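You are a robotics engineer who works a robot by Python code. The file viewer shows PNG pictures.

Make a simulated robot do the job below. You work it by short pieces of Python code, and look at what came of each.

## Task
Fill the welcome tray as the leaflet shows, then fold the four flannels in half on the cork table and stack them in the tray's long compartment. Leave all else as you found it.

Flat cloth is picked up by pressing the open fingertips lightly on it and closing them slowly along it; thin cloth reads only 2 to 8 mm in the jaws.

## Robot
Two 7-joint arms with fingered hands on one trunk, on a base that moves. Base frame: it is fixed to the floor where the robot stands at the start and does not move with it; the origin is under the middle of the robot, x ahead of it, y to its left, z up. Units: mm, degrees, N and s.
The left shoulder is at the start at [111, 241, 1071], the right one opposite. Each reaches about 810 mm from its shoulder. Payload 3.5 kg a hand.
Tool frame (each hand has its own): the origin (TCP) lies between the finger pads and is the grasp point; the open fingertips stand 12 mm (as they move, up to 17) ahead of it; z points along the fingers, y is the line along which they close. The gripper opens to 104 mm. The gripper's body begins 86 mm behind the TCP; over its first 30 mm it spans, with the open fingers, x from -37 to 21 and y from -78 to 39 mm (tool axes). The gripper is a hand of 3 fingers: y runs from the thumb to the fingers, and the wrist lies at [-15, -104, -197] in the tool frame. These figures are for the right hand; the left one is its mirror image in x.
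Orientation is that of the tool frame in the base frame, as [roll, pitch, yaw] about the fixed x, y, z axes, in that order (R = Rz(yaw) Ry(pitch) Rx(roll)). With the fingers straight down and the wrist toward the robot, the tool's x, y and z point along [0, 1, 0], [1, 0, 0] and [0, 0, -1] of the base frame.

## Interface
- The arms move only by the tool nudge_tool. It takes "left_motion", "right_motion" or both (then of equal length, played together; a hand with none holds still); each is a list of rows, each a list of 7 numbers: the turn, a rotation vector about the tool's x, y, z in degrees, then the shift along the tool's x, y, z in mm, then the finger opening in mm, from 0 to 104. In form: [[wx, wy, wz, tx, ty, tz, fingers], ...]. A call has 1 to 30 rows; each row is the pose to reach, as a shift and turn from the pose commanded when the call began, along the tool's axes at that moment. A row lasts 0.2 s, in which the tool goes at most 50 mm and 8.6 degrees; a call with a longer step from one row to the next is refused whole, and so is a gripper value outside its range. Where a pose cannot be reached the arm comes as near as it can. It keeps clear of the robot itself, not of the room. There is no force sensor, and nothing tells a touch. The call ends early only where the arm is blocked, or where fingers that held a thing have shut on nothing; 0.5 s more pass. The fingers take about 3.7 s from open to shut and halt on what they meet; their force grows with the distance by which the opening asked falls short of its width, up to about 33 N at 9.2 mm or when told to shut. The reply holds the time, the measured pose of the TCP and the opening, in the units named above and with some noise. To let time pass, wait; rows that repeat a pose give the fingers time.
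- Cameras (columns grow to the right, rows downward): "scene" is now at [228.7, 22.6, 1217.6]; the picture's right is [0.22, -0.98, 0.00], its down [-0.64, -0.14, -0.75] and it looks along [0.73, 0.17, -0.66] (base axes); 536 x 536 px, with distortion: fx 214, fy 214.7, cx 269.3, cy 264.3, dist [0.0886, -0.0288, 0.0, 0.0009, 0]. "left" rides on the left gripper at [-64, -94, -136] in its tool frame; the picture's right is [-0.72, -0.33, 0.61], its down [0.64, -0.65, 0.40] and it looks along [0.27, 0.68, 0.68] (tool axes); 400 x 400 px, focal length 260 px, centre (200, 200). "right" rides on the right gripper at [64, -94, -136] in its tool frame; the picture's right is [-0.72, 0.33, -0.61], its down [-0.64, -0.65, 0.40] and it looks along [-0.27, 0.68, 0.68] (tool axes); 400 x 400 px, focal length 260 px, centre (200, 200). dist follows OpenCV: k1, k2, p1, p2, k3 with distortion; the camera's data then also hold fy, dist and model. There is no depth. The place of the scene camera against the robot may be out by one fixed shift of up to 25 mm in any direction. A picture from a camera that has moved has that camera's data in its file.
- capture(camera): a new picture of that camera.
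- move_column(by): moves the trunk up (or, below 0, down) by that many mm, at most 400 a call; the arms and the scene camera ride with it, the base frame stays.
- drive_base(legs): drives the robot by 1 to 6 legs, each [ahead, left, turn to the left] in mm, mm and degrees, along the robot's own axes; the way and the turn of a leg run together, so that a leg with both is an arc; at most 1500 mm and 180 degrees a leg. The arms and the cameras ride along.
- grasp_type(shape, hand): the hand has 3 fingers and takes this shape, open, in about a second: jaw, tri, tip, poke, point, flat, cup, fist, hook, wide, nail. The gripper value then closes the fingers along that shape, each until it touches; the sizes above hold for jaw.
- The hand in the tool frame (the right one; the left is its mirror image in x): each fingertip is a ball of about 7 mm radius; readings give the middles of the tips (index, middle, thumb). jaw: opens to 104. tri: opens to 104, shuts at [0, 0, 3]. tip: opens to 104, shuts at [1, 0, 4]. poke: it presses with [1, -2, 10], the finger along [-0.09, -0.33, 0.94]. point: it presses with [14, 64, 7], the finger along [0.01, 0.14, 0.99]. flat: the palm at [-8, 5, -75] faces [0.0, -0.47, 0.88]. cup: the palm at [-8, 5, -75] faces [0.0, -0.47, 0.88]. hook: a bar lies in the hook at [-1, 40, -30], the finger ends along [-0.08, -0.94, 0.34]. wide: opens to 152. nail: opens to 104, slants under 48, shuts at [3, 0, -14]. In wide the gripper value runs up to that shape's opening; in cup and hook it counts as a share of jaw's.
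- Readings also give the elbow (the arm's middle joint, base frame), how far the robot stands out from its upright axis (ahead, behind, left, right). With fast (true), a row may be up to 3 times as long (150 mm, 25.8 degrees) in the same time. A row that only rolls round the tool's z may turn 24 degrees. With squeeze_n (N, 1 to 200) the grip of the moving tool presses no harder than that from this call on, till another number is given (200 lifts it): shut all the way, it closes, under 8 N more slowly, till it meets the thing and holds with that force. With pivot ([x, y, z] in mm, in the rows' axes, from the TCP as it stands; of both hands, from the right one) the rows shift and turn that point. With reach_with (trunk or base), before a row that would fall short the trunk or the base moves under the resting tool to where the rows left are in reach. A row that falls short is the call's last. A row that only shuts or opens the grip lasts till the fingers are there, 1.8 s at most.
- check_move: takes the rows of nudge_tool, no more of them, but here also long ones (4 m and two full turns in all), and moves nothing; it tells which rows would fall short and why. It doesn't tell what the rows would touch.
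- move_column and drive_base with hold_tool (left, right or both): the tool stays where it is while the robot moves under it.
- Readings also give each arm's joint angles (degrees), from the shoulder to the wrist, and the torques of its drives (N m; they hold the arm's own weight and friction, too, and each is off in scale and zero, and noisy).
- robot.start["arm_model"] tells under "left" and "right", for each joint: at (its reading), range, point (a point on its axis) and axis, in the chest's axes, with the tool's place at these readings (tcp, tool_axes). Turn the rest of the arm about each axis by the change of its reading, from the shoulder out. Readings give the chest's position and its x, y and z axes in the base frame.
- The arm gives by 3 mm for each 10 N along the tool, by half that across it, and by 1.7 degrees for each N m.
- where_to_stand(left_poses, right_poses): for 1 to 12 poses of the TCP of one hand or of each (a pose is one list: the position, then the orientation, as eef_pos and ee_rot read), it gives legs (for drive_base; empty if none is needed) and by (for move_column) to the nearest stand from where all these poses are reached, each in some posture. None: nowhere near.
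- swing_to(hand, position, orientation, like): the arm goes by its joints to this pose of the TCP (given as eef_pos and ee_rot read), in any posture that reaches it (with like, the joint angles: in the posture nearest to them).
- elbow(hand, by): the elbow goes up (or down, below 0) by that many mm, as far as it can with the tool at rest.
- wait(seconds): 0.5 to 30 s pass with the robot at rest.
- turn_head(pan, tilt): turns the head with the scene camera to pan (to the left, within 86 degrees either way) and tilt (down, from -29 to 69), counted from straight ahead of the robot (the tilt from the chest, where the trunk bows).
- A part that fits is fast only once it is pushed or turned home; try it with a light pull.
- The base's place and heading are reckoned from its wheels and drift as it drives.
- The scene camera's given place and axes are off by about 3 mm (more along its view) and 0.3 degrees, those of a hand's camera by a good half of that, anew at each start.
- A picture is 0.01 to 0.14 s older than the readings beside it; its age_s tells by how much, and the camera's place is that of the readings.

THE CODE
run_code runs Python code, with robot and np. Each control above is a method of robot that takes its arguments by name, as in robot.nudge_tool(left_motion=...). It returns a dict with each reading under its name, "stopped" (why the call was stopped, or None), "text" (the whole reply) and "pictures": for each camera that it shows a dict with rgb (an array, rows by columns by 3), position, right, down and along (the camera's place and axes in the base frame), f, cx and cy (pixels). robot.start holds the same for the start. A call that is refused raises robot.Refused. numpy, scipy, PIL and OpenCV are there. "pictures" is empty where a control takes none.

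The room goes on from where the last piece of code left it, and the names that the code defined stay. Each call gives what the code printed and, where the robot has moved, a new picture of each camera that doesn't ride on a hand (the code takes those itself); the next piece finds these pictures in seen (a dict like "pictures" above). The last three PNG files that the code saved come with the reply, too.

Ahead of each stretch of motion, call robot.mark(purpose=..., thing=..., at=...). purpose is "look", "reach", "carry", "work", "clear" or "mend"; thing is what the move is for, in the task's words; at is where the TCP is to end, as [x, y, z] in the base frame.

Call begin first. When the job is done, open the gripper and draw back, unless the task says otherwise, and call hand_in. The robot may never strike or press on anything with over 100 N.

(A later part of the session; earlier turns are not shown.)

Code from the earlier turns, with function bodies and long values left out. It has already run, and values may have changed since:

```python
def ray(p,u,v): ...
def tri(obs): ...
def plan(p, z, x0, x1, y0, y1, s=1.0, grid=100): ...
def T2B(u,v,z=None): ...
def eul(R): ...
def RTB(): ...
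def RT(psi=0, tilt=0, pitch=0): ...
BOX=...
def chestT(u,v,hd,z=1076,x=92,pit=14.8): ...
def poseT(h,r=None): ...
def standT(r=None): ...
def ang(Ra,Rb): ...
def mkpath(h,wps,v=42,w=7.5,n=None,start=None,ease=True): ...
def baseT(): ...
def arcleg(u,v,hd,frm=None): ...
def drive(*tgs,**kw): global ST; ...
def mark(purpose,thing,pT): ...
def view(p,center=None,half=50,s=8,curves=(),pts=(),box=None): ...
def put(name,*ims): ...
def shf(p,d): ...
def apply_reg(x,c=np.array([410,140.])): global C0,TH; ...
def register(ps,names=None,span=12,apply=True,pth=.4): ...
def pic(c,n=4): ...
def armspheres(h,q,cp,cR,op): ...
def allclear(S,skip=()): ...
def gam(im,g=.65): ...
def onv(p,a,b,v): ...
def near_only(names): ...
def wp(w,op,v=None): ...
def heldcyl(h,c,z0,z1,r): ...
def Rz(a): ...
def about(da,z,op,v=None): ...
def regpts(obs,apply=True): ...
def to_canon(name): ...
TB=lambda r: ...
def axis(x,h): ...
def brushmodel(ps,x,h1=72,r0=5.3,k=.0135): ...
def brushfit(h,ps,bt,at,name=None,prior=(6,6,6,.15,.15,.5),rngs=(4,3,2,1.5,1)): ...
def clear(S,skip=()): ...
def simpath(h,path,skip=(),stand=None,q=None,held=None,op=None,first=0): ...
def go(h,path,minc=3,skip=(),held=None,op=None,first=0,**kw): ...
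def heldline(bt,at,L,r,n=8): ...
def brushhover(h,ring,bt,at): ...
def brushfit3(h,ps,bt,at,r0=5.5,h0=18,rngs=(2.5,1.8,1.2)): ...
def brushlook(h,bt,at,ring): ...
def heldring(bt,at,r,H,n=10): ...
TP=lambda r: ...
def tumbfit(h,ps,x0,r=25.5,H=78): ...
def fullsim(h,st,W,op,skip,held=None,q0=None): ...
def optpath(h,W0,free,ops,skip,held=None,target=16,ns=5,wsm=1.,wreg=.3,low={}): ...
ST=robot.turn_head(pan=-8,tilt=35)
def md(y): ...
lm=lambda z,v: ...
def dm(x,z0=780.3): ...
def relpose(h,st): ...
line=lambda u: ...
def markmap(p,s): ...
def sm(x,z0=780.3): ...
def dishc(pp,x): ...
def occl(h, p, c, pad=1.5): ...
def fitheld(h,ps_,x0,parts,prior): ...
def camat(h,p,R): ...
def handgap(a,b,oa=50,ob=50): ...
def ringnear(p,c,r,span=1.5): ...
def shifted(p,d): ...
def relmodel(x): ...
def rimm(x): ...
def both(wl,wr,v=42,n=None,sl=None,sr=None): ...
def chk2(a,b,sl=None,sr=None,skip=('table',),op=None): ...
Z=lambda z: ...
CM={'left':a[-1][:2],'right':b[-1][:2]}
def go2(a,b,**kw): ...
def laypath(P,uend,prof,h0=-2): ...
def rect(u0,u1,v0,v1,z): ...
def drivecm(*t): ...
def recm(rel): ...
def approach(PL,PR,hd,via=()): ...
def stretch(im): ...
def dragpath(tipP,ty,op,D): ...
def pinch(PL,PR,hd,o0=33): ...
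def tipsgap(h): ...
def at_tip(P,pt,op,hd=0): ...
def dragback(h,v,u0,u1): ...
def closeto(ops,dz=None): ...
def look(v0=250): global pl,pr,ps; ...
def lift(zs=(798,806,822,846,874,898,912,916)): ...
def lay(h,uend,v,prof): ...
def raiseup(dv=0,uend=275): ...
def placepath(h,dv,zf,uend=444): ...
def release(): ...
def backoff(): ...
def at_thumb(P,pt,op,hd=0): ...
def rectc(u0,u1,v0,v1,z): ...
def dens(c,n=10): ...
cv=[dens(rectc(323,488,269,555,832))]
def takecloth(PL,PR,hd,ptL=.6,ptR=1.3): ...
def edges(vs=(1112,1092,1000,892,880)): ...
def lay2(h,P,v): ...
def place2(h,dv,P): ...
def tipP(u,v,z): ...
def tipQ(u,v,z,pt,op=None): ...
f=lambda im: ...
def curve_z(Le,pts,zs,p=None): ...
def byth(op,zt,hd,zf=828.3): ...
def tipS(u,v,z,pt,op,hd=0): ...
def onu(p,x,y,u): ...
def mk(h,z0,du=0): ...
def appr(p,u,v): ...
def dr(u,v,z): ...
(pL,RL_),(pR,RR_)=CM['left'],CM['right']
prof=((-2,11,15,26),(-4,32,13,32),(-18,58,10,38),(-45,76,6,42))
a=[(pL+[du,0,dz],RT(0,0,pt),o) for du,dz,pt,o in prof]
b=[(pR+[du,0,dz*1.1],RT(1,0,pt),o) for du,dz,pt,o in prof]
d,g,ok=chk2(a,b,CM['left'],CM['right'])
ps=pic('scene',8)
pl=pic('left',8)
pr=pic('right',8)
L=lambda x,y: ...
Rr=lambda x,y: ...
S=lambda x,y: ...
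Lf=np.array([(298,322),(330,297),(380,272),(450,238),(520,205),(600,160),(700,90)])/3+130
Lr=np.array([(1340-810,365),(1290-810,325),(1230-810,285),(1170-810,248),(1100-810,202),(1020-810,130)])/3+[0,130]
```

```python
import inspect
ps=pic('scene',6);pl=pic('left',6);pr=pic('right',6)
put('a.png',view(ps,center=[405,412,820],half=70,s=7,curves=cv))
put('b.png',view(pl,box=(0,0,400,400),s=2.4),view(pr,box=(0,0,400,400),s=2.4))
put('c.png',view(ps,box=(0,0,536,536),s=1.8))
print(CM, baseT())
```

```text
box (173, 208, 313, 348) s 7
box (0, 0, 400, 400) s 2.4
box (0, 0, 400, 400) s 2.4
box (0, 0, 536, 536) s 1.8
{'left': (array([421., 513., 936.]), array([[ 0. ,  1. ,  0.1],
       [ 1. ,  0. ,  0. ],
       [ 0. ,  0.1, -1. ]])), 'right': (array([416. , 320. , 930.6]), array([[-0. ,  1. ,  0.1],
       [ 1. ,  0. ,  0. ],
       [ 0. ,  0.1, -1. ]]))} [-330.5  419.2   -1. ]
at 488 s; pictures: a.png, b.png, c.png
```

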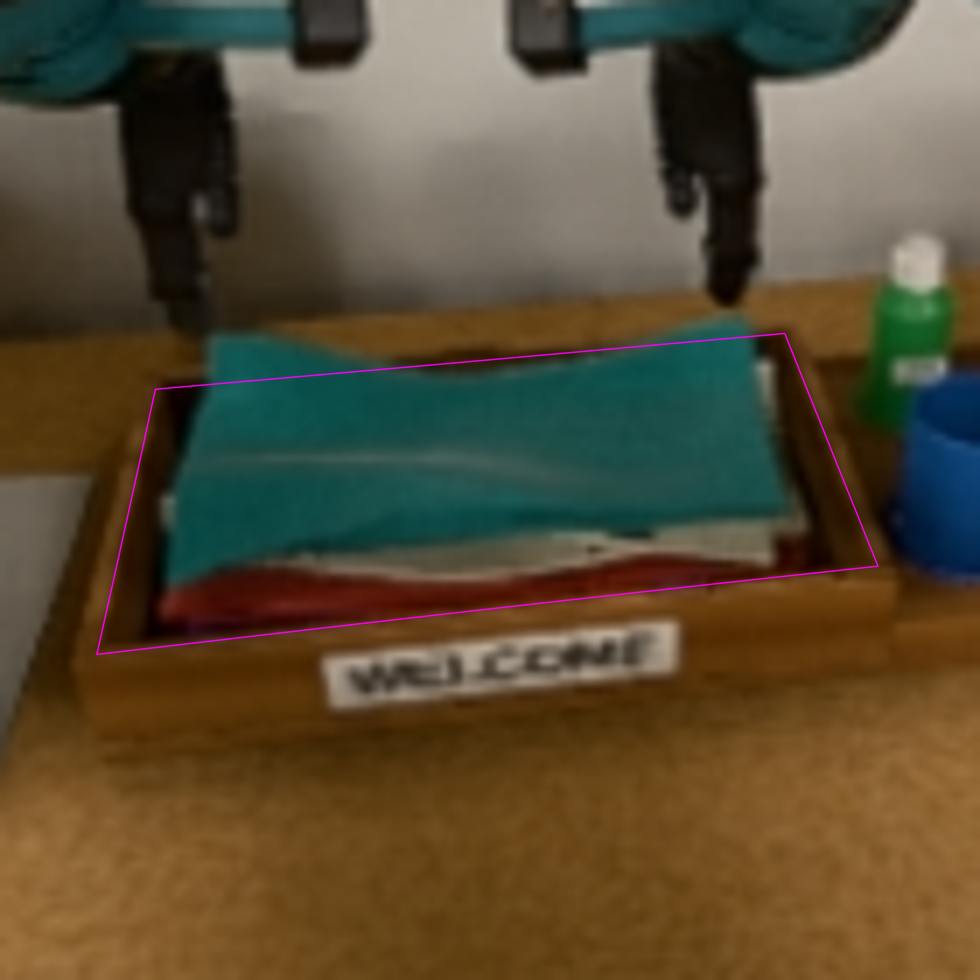

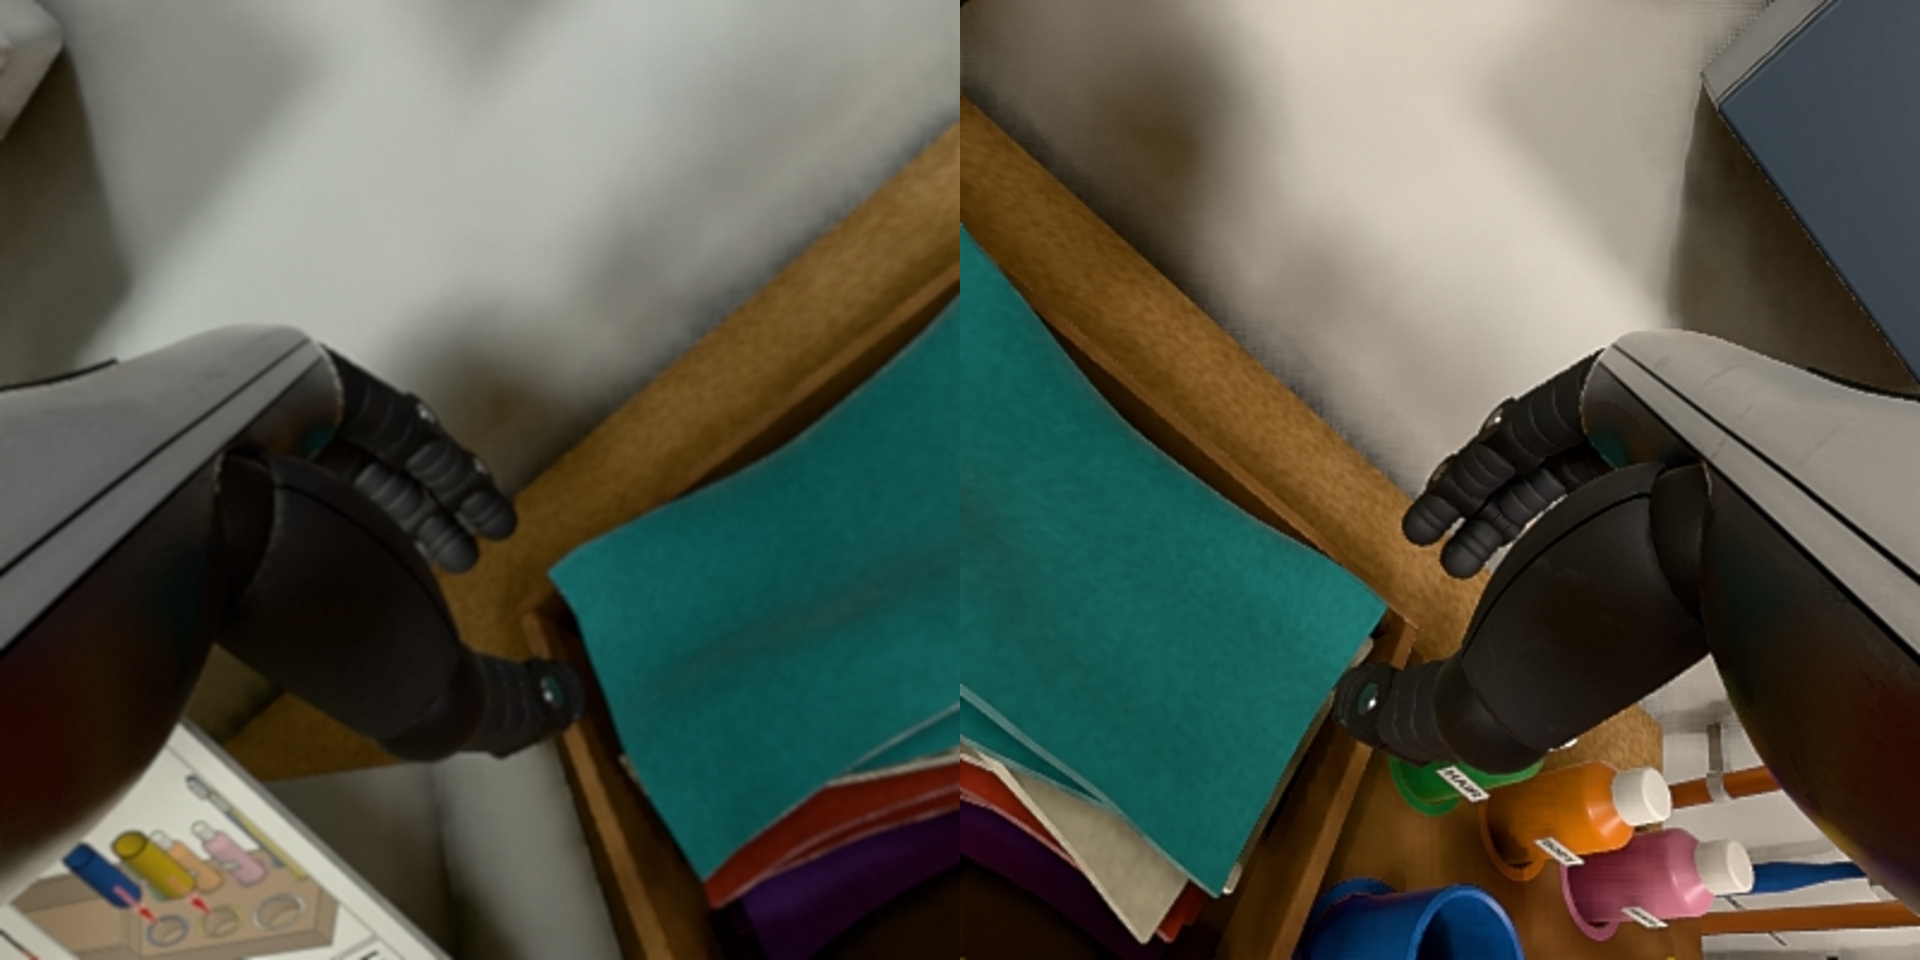

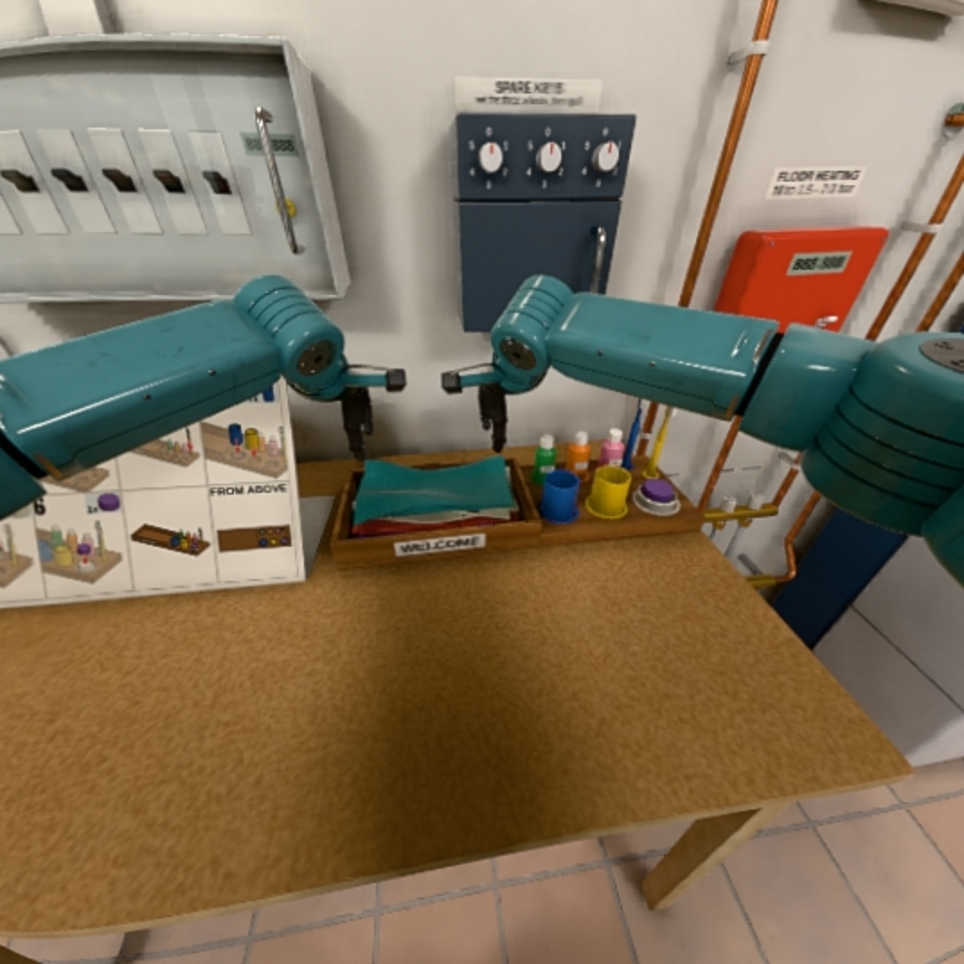

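```python
print({k:ST[k] for k in ST if k not in('text','pictures')})
put('a.png',gam(view(pl,box=(215,200,345,400),s=5)),gam(view(pr,box=(60,210,200,400),s=5)))
put('b.png',gam(view(ps,box=(188,248,228,304),s=17)),gam(view(ps,box=(260,244,300,300),s=17)))
```

```text
{'stopped': None, 'time': 488.2, 'left_eef_pos': [833.5, 511.3, 935.2], 'left_ee_rot': [173.4, -0.1, 94.1], 'left_opening': 40.9, 'left_shape': 'jaw', 'left_fingertips': [[-5.9, 28.2, 4.1], [11.0, 27.5, 4.6], [0.9, -28.4, 2.9]], 'left_joint angles': [106.5, 14.8, -84.1, 60.3, 55.7, -67.1, 51.2], 'left_joint torques': [18.33, -0.39, 6.59, 0.16, -0.48, 0.31, 0.12], 'left_elbow': [482.0, 681.0, 1088.0], 'right_eef_pos': [843.6, 318.2, 930.9], 'right_ee_rot': [173.6, 0.4, 94.9], 'right_opening': 40.9, 'right_shape': 'jaw', 'right_fingertips': [[6.2, 27.7, 4.2], [-11.6, 28.0, 4.2], [-0.1, -28.2, 3.2]], 'right_joint angles': [109.7, 14.6, -91.5, 60.1, 61.7, -62.5, 51.4], 'right_joint torques': [15.98, -0.08, 5.49, -1.32, -0.3, 0.27, -0.06], 'right_elbow': [515.0, 103.0, 1102.0], "left joints allow a turn about the tool's z of": [50.0, -40.0], "right joints allow a turn about the tool's z of": [50.0, -50.0], 'trunk travel left (down, up)': [-175.0, 580.0], 'robot x, y, heading': [92.0, 365.3, 3.1], 'stands out': [810.0, 240.0, 360.0, 360.0], 'chest position': [181.4, 373.4, 1080.0], 'chest axes': [[0.9666, 0.0557, -0.2502], [-0.0575, 0.9983, 0.0001], [0.2498, 0.0143, 0.9682]], 'head pan, tilt': [-8.0, 35.1]}
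box (215, 200, 345, 400) s 5
box (60, 210, 200, 400) s 5
box (188, 248, 228, 304) s 17
box (260, 244, 300, 300) s 17
at 488 s; pictures: a.png, b.png
```

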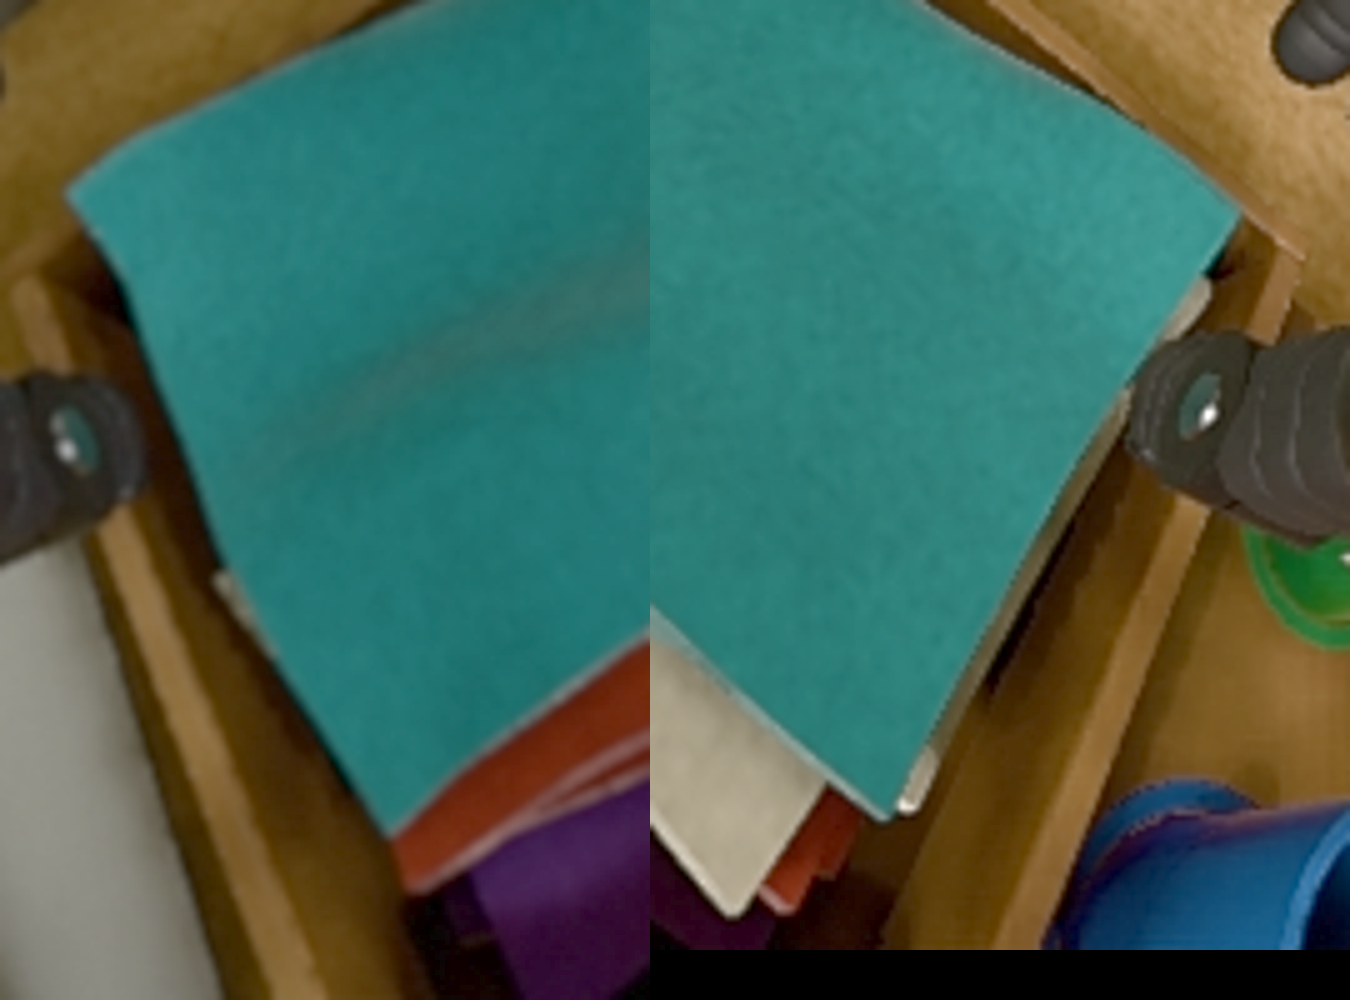

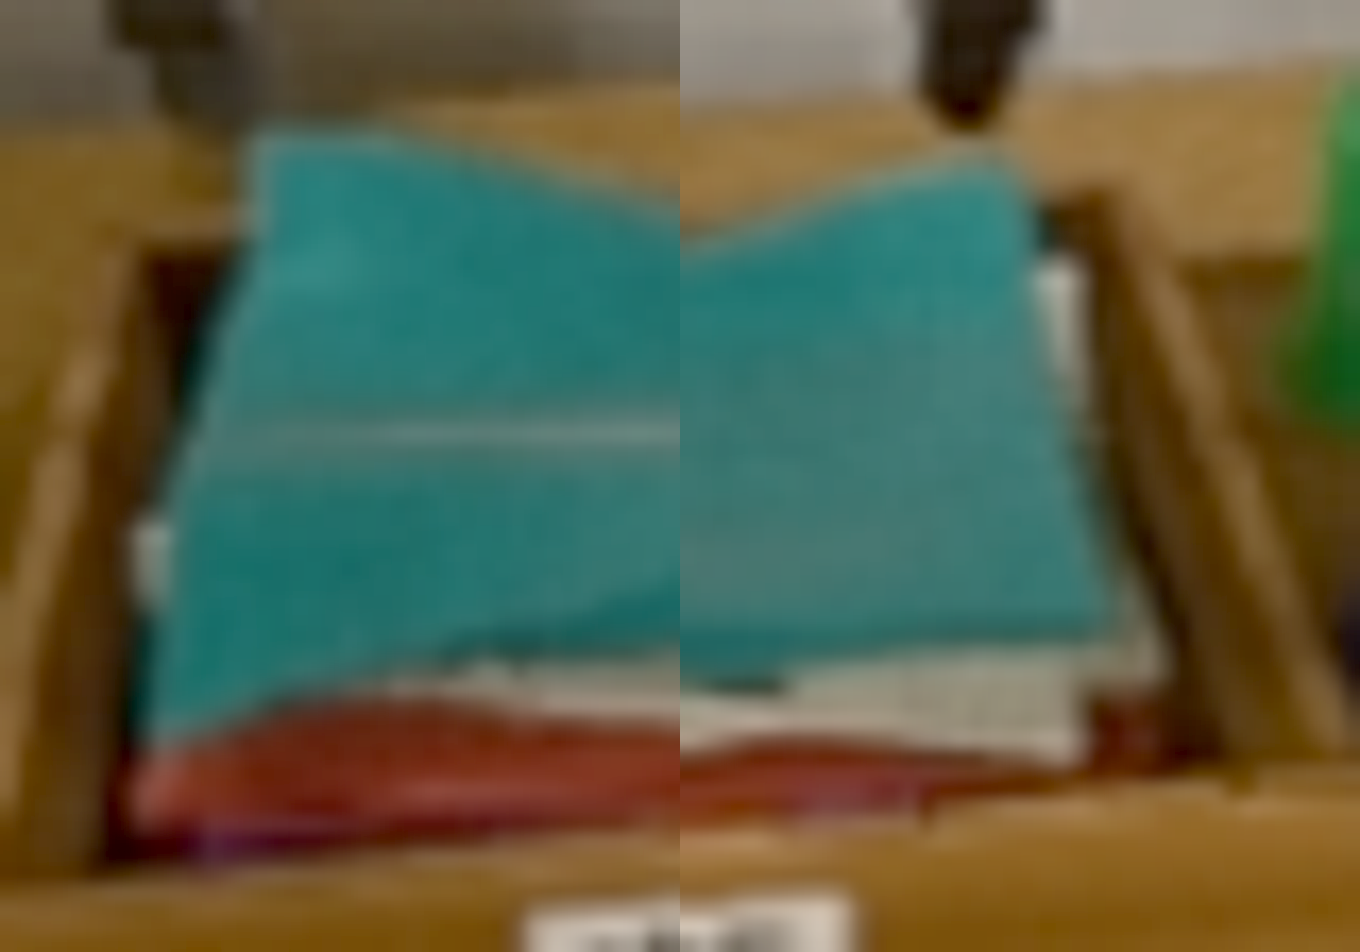

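```python
def cc(pa,A,pb,B):
    # points on curve A (cam pa) matched to polyline B (cam pb)
    B=np.array(B,float);t=np.linspace(0,len(B)-1,400);Bf=np.c_[np.interp(t,range(len(B)),B[:,0]),np.interp(t,range(len(B)),B[:,1])]
    out=[]
    for x,y in A:
        r=[tri([(pa,x,y),(pb,*b)]) for b in Bf]
        e=[np.linalg.norm(np.cross(ray(pa,x,y)[1],X-ray(pa,x,y)[0])) for X,_ in r];i=int(np.argmin(e))
        out.append(r[i][0]);print(r[i][0].round(1),'err %.1f'%e[i],'t %.1f'%t[i])
    return np.array(out)
def px(P,box,s,off=0): return [((x-off)/s+box[0],y/s+box[1]) for x,y in P]
A=px([(68,192),(100,245),(130,295),(160,390),(200,500),(235,585),(290,680),(345,765),(390,835)],(215,200),5)
B=px([(255,135),(252,230),(225,310),(200,400),(175,490),(160,600),(150,700),(145,750)],(188,248),17)
EL=cc(pl,A,ps,B);print()
A=px([(1243,215),(1210,272),(1170,320),(1125,385),(1075,470),(1020,570),(970,670),(925,755),(890,820)],(60,210),5,650)
B=px([(1015,160),(1035,210),(1035,290),(1055,390),(1080,490),(1105,570),(1110,635)],(260,244),17,680)
ER=cc(pr,A,ps,B)
for u,pt in ((474,15),(474,9),(474,4),(474,0),(465,4),(465,9)):
    a,b=both([(np.array([u,508,858.]),RT(0,0,pt),32)],[(np.array([u,320,848.]),RT(0,0,pt),32)],sl=CM['left'],sr=CM['right'])
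    print(u,pt);chk2(a,b,CM['left'],CM['right'])
```

```text
[479.6 525.6 862.7] err 0.1 t 0.0
[464.3 524.5 862.4] err 0.0 t 0.5
[451.8 523.9 861. ] err 0.0 t 1.0
[414.8 515.5 889.1] err 0.0 t 0.8
[387.8 509.8 907.2] err 0.0 t 0.8
[373.2 507.2 914.9] err 0.0 t 0.9
[386.5 533.8 844.5] err 0.0 t 4.6
[377.4 538.2 827. ] err 0.0 t 5.8
[367.7 539.3 819.9] err 0.2 t 7.0

[474.2 290.1 851.7] err 0.3 t 0.0
[462.3 288.8 845.8] err 0.0 t 1.1
[449.3 291.4 843.2] err 0.0 t 1.8
[434.4 292.7 839.7] err 0.0 t 2.4
[416.2 293.9 837.9] err 0.0 t 3.1
[397.  294.8 837.1] err 0.0 t 3.8
[379.6 295.9 838.9] err 0.0 t 4.4
[366.9 296.1 837.9] err 0.0 t 5.1
[356.9 298.2 841.9] err 0.0 t 5.4
474 15
 sim left rows 4 ikerr 0.0 margin 30 q [ 97.   7. -84.  44.  42. -49.  52.] [('wback', 20, (3, 0)), ('wleft', 37, (3, 9)), ('leaflet', 43, (3, 35)), ('tfloor', 49, (3, 18))]
 sim right rows 4 ikerr 0.0 margin 29 q [ 97.   6. -88.  40.  46. -45.  51.] [('wback', 10, (3, 0)), ('wright', 35, (3, 9)), ('tfloor', 39, (3, 18)), ('trayblock', 51, (3, 9))]
 gap 19 every row is in reach
474 9
 sim left rows 4 ikerr 0.2 margin 24 q [ 98.   1. -82.  29.  53. -50.  39.] [('wback', 17, (3, 0)), ('wleft', 35, (3, 9)), ('leaflet', 41, (3, 35)), ('tfloor', 51, (3, 18))]
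 sim right rows 4 ikerr 0.5 margin 21 q [ 99.  -2. -85.  23.  59. -46.  35.] [('wback', 7, (3, 0)), ('wright', 34, (3, 9)), ('tfloor', 41, (3, 18)), ('trayblock', 50, (3, 9))]
 gap 19 every row is in reach
474 4
 sim left rows 4 ikerr 9.6 margin 5 q [101.  -9. -79.   7.  62. -48.  23.] [('wback', 15, (3, 0)), ('wleft', 34, (3, 9)), ('leaflet', 39, (3, 35)), ('tfloor', 53, (3, 18))]
 sim right rows 4 ikerr 15.8 margin 9 q [100.  -3. -88.  20.  66. -49.  30.] [('wback', 5, (3, 0)), ('wright', 33, (3, 9)), ('tfloor', 43, (3, 18)), ('trayblock', 48, (3, 9))]
 gap 19 left hand would fall short: row 4 (row 4: the arm is stretched; short by 10.0 mm and 0.0 degrees; the last pose is in reach with the trunk moved by -150.0 mm; with reach_with the robot looks for a place from which the rows are in reach)
right hand would fall short: row 3, 4 (row 3: the arm is stretched; short by 4.0 mm and 0.0 degrees; the last pose is in reach with the trunk moved by -150.0 mm; with reach_with the robot looks for a place from which the rows are in reach)
left fingertips at the last pose, as now bent (base frame): [[916.0, 507.0, 856.0], [915.0, 524.0, 856.0], [859.0, 509.0, 853.0]]
right fingertips at the last pose, as now bent (base frame): [[929.0, 330.0, 846.0], [930.0, 313.0, 847.0], [874.0, 320.0, 843.0]]
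474 0
 sim left rows 4 ikerr 24.8 margin 2 q [101. -11. -82.   4.  69. -51.  20.] [('wback', 14, (3, 0)), ('wleft', 33, (3, 9)), ('leaflet', 38, (3, 35)), ('tfloor', 54, (3, 0))]
 sim right rows 4 ikerr 28.9 margin 3 q [100. -10. -87.   5.  74. -50.  19.] [('wback', 4, (3, 0)), ('wright', 33, (3, 9)), ('tfloor', 44, (3, 0)), ('trayblock', 47, (3, 9))]
 gap 19 left hand would fall short: row 3, 4 (row 3: the arm is stretched; short by 12.0 mm and 1.0 degrees; the last pose is in reach with the trunk moved by -50.0 mm; with reach_with the robot looks for a place from which the rows are in reach)
right hand would fall short: row 3, 4 (row 3: the arm is stretched; short by 17.0 mm and 1.0 degrees; the last pose is in reach with the trunk moved by -100.0 mm; with reach_with the robot looks for a place from which the rows are in reach)
left fingertips at the last pose, as now bent (base frame): [[916.0, 507.0, 854.0], [914.0, 524.0, 854.0], [858.0, 509.0, 855.0]]
right fingertips at the last pose, as now bent (base frame): [[929.0, 330.0, 845.0], [930.0, 313.0, 845.0], [874.0, 320.0, 845.0]]
465 4
 sim left rows 4 ikerr 0.4 margin 15 q [100.  -5. -79.  17.  59. -52.  29.] [('wback', 15, (3, 0)), ('wleft', 34, (3, 9)), ('leaflet', 41, (3, 35)), ('tfloor', 53, (3, 18))]
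 sim right rows 4 ikerr 4.2 margin 9 q [100.  -8. -82.  11.  65. -48.  25.] [('wback', 5, (3, 0)), ('wright', 33, (3, 9)), ('tfloor', 43, (3, 18)), ('trayblock', 48, (3, 9))]
 gap 19 right hand would fall short: row 4 (row 4: the arm is stretched; short by 4.0 mm and 0.0 degrees; the last pose is in reach with the trunk moved by -150.0 mm; with reach_with the robot looks for a place from which the rows are in reach)
left fingertips at the last pose, as now bent (base frame): [[907.0, 506.0, 856.0], [906.0, 523.0, 856.0], [850.0, 508.0, 853.0]]
right fingertips at the last pose, as now bent (base frame): [[920.0, 329.0, 846.0], [922.0, 312.0, 846.0], [865.0, 319.0, 843.0]]
465 9
 sim left rows 4 ikerr 0.0 margin 28 q [ 98.   5. -83.  38.  51. -52.  44.] [('wback', 17, (3, 0)), ('wleft', 35, (3, 9)), ('leaflet', 43, (3, 35)), ('tfloor', 51, (3, 18))]
 sim right rows 4 ikerr 0.1 margin 26 q [ 98.   3. -86.  34.  55. -49.  42.] [('wback', 7, (3, 0)), ('wright', 34, (3, 9)), ('tfloor', 41, (3, 18)), ('trayblock', 50, (3, 9))]
 gap 19 every row is in reach
at 488 s; pictures: scene
```

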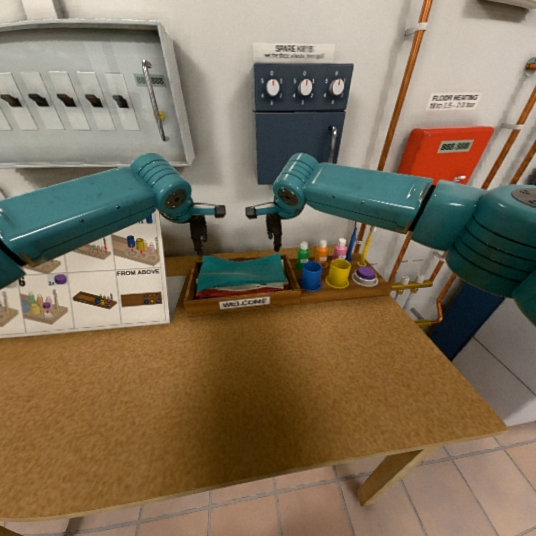

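```python
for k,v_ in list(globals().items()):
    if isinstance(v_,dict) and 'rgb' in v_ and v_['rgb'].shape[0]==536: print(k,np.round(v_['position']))
print(BOX)
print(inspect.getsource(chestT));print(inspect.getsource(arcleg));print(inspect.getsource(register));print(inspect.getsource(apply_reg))
for pt in (0,-6,-10):
    P=[[*T2B(474,v,850),*eul(RTB()@RT(0,0,pt))] for v in (508,320)]
    print(pt,robot.where_to_stand(left_poses=[list(map(float,P[0]))],right_poses=[list(map(float,P[1]))])['text'][:200])
```

```text
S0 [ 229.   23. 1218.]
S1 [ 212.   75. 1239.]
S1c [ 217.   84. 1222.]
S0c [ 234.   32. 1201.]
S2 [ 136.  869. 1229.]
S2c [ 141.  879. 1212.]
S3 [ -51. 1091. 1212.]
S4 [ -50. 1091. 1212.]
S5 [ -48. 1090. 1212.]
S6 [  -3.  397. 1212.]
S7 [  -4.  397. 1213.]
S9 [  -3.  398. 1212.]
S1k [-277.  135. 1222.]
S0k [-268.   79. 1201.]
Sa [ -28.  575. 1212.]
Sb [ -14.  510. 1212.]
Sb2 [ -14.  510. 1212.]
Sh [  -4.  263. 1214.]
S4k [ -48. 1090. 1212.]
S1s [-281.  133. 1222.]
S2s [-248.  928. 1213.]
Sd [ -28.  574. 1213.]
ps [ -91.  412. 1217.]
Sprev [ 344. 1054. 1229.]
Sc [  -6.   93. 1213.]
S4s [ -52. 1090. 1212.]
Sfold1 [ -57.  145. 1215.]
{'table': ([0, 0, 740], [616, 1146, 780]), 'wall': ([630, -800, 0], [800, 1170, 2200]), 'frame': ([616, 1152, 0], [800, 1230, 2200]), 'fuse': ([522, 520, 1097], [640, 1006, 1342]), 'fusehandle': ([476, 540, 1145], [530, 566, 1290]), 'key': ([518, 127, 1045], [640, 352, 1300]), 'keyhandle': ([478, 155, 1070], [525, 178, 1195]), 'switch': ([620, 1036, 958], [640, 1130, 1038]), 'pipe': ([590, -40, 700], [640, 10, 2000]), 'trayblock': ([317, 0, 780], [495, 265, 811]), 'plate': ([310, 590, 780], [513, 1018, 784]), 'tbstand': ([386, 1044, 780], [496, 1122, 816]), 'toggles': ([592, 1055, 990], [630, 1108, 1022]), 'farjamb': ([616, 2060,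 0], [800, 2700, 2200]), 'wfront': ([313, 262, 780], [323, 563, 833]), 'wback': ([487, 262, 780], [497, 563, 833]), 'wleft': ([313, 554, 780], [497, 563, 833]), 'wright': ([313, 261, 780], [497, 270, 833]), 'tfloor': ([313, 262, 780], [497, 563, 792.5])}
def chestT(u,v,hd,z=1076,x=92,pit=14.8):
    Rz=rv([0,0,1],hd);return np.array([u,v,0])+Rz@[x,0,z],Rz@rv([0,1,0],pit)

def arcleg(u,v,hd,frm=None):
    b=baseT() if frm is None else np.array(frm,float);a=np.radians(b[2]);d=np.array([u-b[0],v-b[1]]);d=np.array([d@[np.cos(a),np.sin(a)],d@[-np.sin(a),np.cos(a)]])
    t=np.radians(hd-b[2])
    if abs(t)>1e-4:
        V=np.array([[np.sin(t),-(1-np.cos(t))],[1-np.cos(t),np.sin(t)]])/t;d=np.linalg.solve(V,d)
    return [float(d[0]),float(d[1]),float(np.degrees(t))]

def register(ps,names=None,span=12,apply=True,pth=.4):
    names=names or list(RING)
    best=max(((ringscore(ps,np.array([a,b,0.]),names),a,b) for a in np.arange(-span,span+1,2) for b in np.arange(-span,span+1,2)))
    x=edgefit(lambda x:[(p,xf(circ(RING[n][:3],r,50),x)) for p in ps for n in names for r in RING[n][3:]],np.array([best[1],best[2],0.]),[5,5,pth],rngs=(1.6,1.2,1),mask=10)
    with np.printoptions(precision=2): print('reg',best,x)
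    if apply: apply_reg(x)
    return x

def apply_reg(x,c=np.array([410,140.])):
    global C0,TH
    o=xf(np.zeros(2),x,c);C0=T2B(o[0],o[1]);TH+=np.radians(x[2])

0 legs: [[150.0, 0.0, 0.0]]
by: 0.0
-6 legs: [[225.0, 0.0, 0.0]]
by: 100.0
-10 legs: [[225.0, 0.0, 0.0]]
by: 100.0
at 488 s; pictures: scene
```

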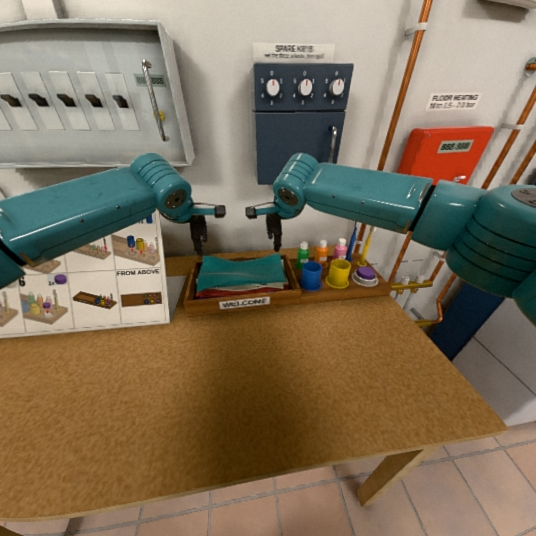

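```python
cp,cR=standT();st2=(cp+[75,0,0],cR)
def hov(u,v,z,pt,op=34): return at_tip([u,v,z],pt,op)
a=mkpath('left',[hov(494,509,885,-8),hov(494,509,854,-12,26)],start=CM['left']);b=mkpath('right',[hov(488,319,875,-8),hov(488,319,842,-10,26)],start=CM['right'])
simpath('left',[(*CM['left'],42)]+a,stand=st2,skip=('table',));simpath('right',[(*CM['right'],42)]+b,stand=st2,skip=('table',))
mark('mend','teal flannel',(470,319,846))
b0=baseT();drive((b0[0]+75,b0[1],b0[2]),hold_tool='both')
for h,dz in (('left',1.3),('right',-.4)):
    p,R=poseT(h);print(h,p,CM[h][0],ang(R,CM[h][1]))
pl=pic('left');ps=pic('scene',8);pr=pic('right')
x=register([pr,ps],['white','yellow'],apply=False)
put('a.png',gam(view(pl,box=(130,130,400,400),s=3,curves=cv)),gam(view(pr,box=(0,130,270,400),s=3,curves=cv)))
put('b.png',gam(view(ps,center=[405,412,820],half=75,s=7,curves=cv)))
```

```text
sim left rows 6 ikerr 0.1 margin 25 q [102.   2. -82.  32.  69. -71.  32.] [('wback', 14, (5, 0)), ('wleft', 32, (5, 9)), ('leaflet', 36, (4, 35)), ('fusehandle', 48, (4, 37))]
 sim right rows 6 ikerr 0.0 margin 29 q [102.   6. -86.  41.  69. -68.  37.] [('wback', 2, (5, 0)), ('wright', 31, (5, 9)), ('tfloor', 42, (5, 0)), ('trayblock', 45, (5, 9))]
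t 490.5 stopped None baseT [-257.4  419.3   -1.2] L [418.9 511.4 935.4] R [414.1 318.3 931.1]
left [418.9 511.4 935.4] [421. 513. 936.] 0.44746198795239517
right [414.1 318.3 931.1] [416.  320.  930.6] 0.3616191681914613
  edgefit n [0, 0, 0, 0, 27, 21, 23, 18] med px 0.32
reg (np.float32(18.05811), np.int64(0), np.int64(4)) [-2.28  4.96  0.04]
box (130, 130, 400, 400) s 3
box (0, 130, 270, 400) s 3
box (169, 221, 319, 371) s 7
at 490 s; pictures: scene, a.png, b.png
```

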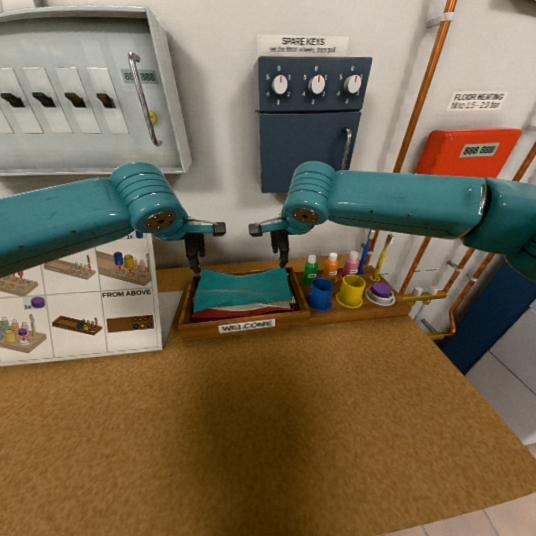

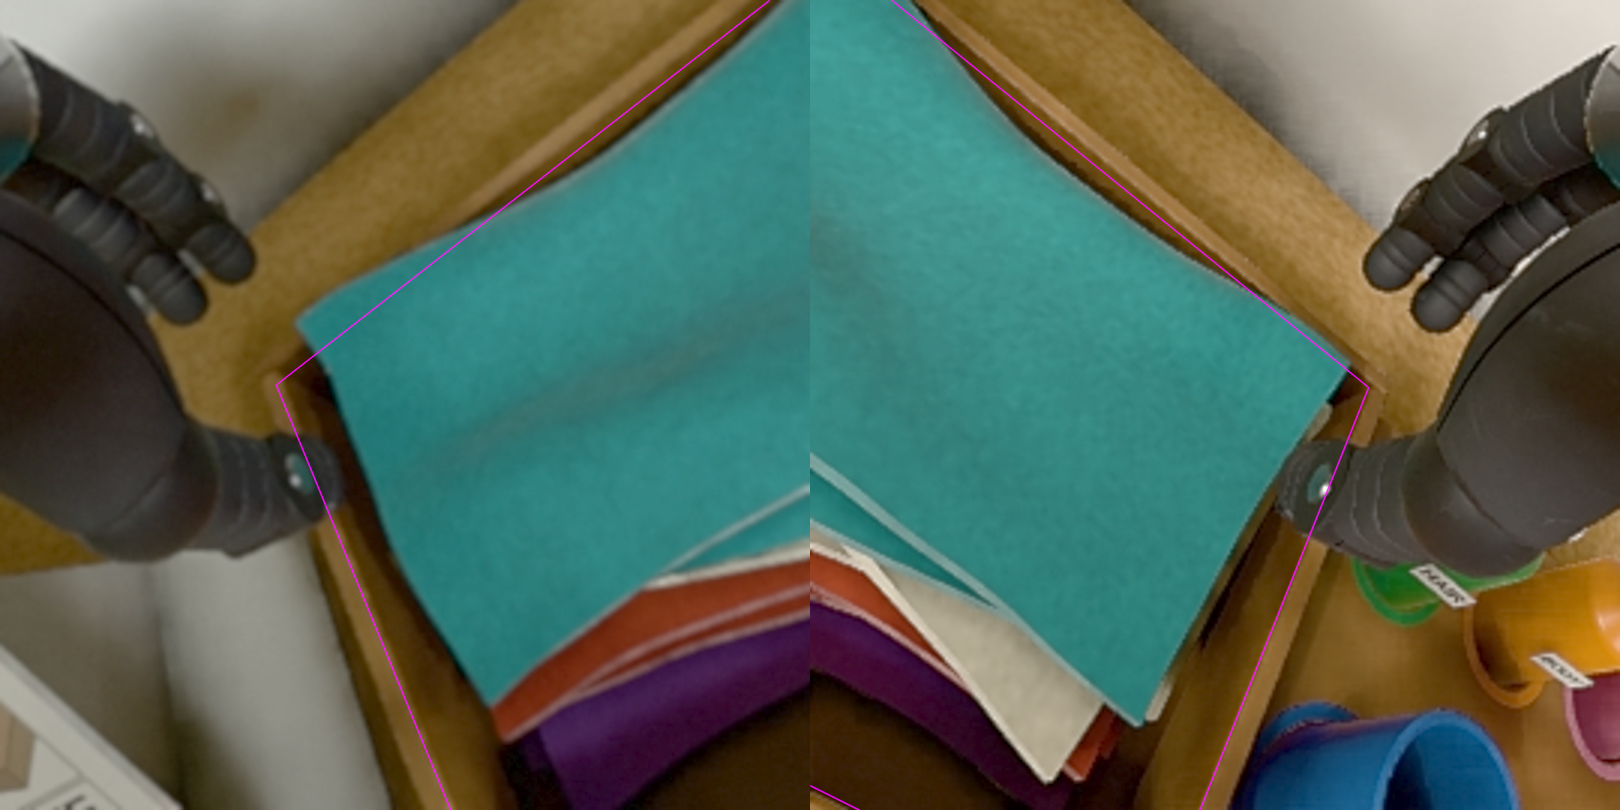

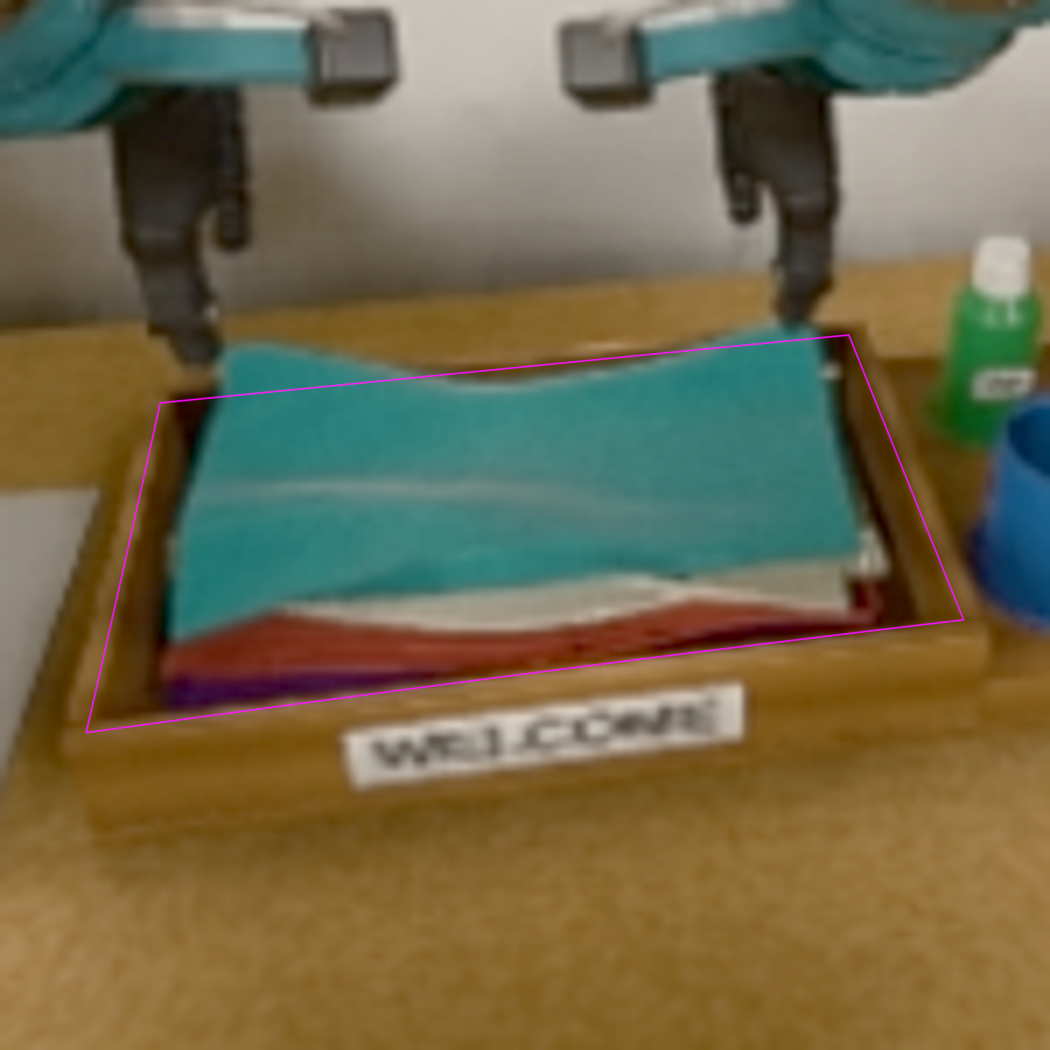

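```python
for h,dz in (('left',1.0),('right',-.3)):
    p,R=poseT(h);CM[h]=(p+[0,0,dz],R)
pl0,pr0,ps0=pl,pr,ps
a,b=both([hov(478,510,915,0,36)+(24,),hov(494,509,884,-9,29)+(16,)],[hov(473,319,906,0,36)+(24,),hov(488,319,873,-8,29)+(16,)],sl=CM['left'],sr=CM['right'])
d,g,ok=chk2(a,b,CM['left'],CM['right']);assert ok and d>5 and g>3
go2(a,b)
def tips():
    for h in CM:
        p,R=poseT(h);print(h,(np.array(ST[h+'_fingertips'])@R.T+p).round(1).tolist(),tipsgap(h))
tips()
pl=pic('left');ps=pic('scene',8);pr=pic('right')
put('a.png',gam(view(pl,box=(130,130,400,400),s=3,curves=cv)),gam(view(pr,box=(0,130,270,400),s=3,curves=cv)))
put('b.png',gam(view(ps,center=[405,412,820],half=75,s=7,curves=cv)))
```

```text
sim left rows 6 ikerr 0.0 margin 29 q [105.   6. -82.  42.  68. -73.  37.] [('leaflet', 37, (5, 35)), ('wback', 43, (5, 0)), ('fusehandle', 44, (5, 37)), ('wleft', 54, (5, 9))]
 sim right rows 6 ikerr 0.0 margin 31 q [104.   8. -85.  46.  69. -70.  39.] [('wback', 32, (5, 0)), ('wright', 47, (5, 9)), ('key', 56, (2, 27)), ('trayblock', 68, (5, 9))]
 gap 22 every row is in reach
t 492.8 left stopped None T [473.1 508.8 890.7] open 28.5 q [104.2, 6.8, -81.5, 42.2, 66.8, -72.7, 37.5] chest [-166.9  421.  1080.4] ('err', array([-0.3, -0.2, -0.6]), np.float64(0.23))
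t 492.8 right stopped None T [468.  318.5 880.4] open 29.5 q [105.7, 8.5, -89.1, 45.9, 72.1, -68.4, 39.7] chest [-166.9  421.  1080.4] ('err', array([ 0.8, -0.5,  0.4]), np.float64(0.26))
left [[494.1, 502.7, 883.3], [493.7, 519.5, 883.3], [450.7, 508.3, 890.8]] [44.3 45. ]
right [[488.4, 324.5, 873.1], [490.6, 307.7, 874.6], [445.6, 318.4, 880.8]] [43.9 46.7]
box (130, 130, 400, 400) s 3
box (0, 130, 270, 400) s 3
box (169, 221, 319, 371) s 7
at 493 s; pictures: scene, a.png, b.png
```

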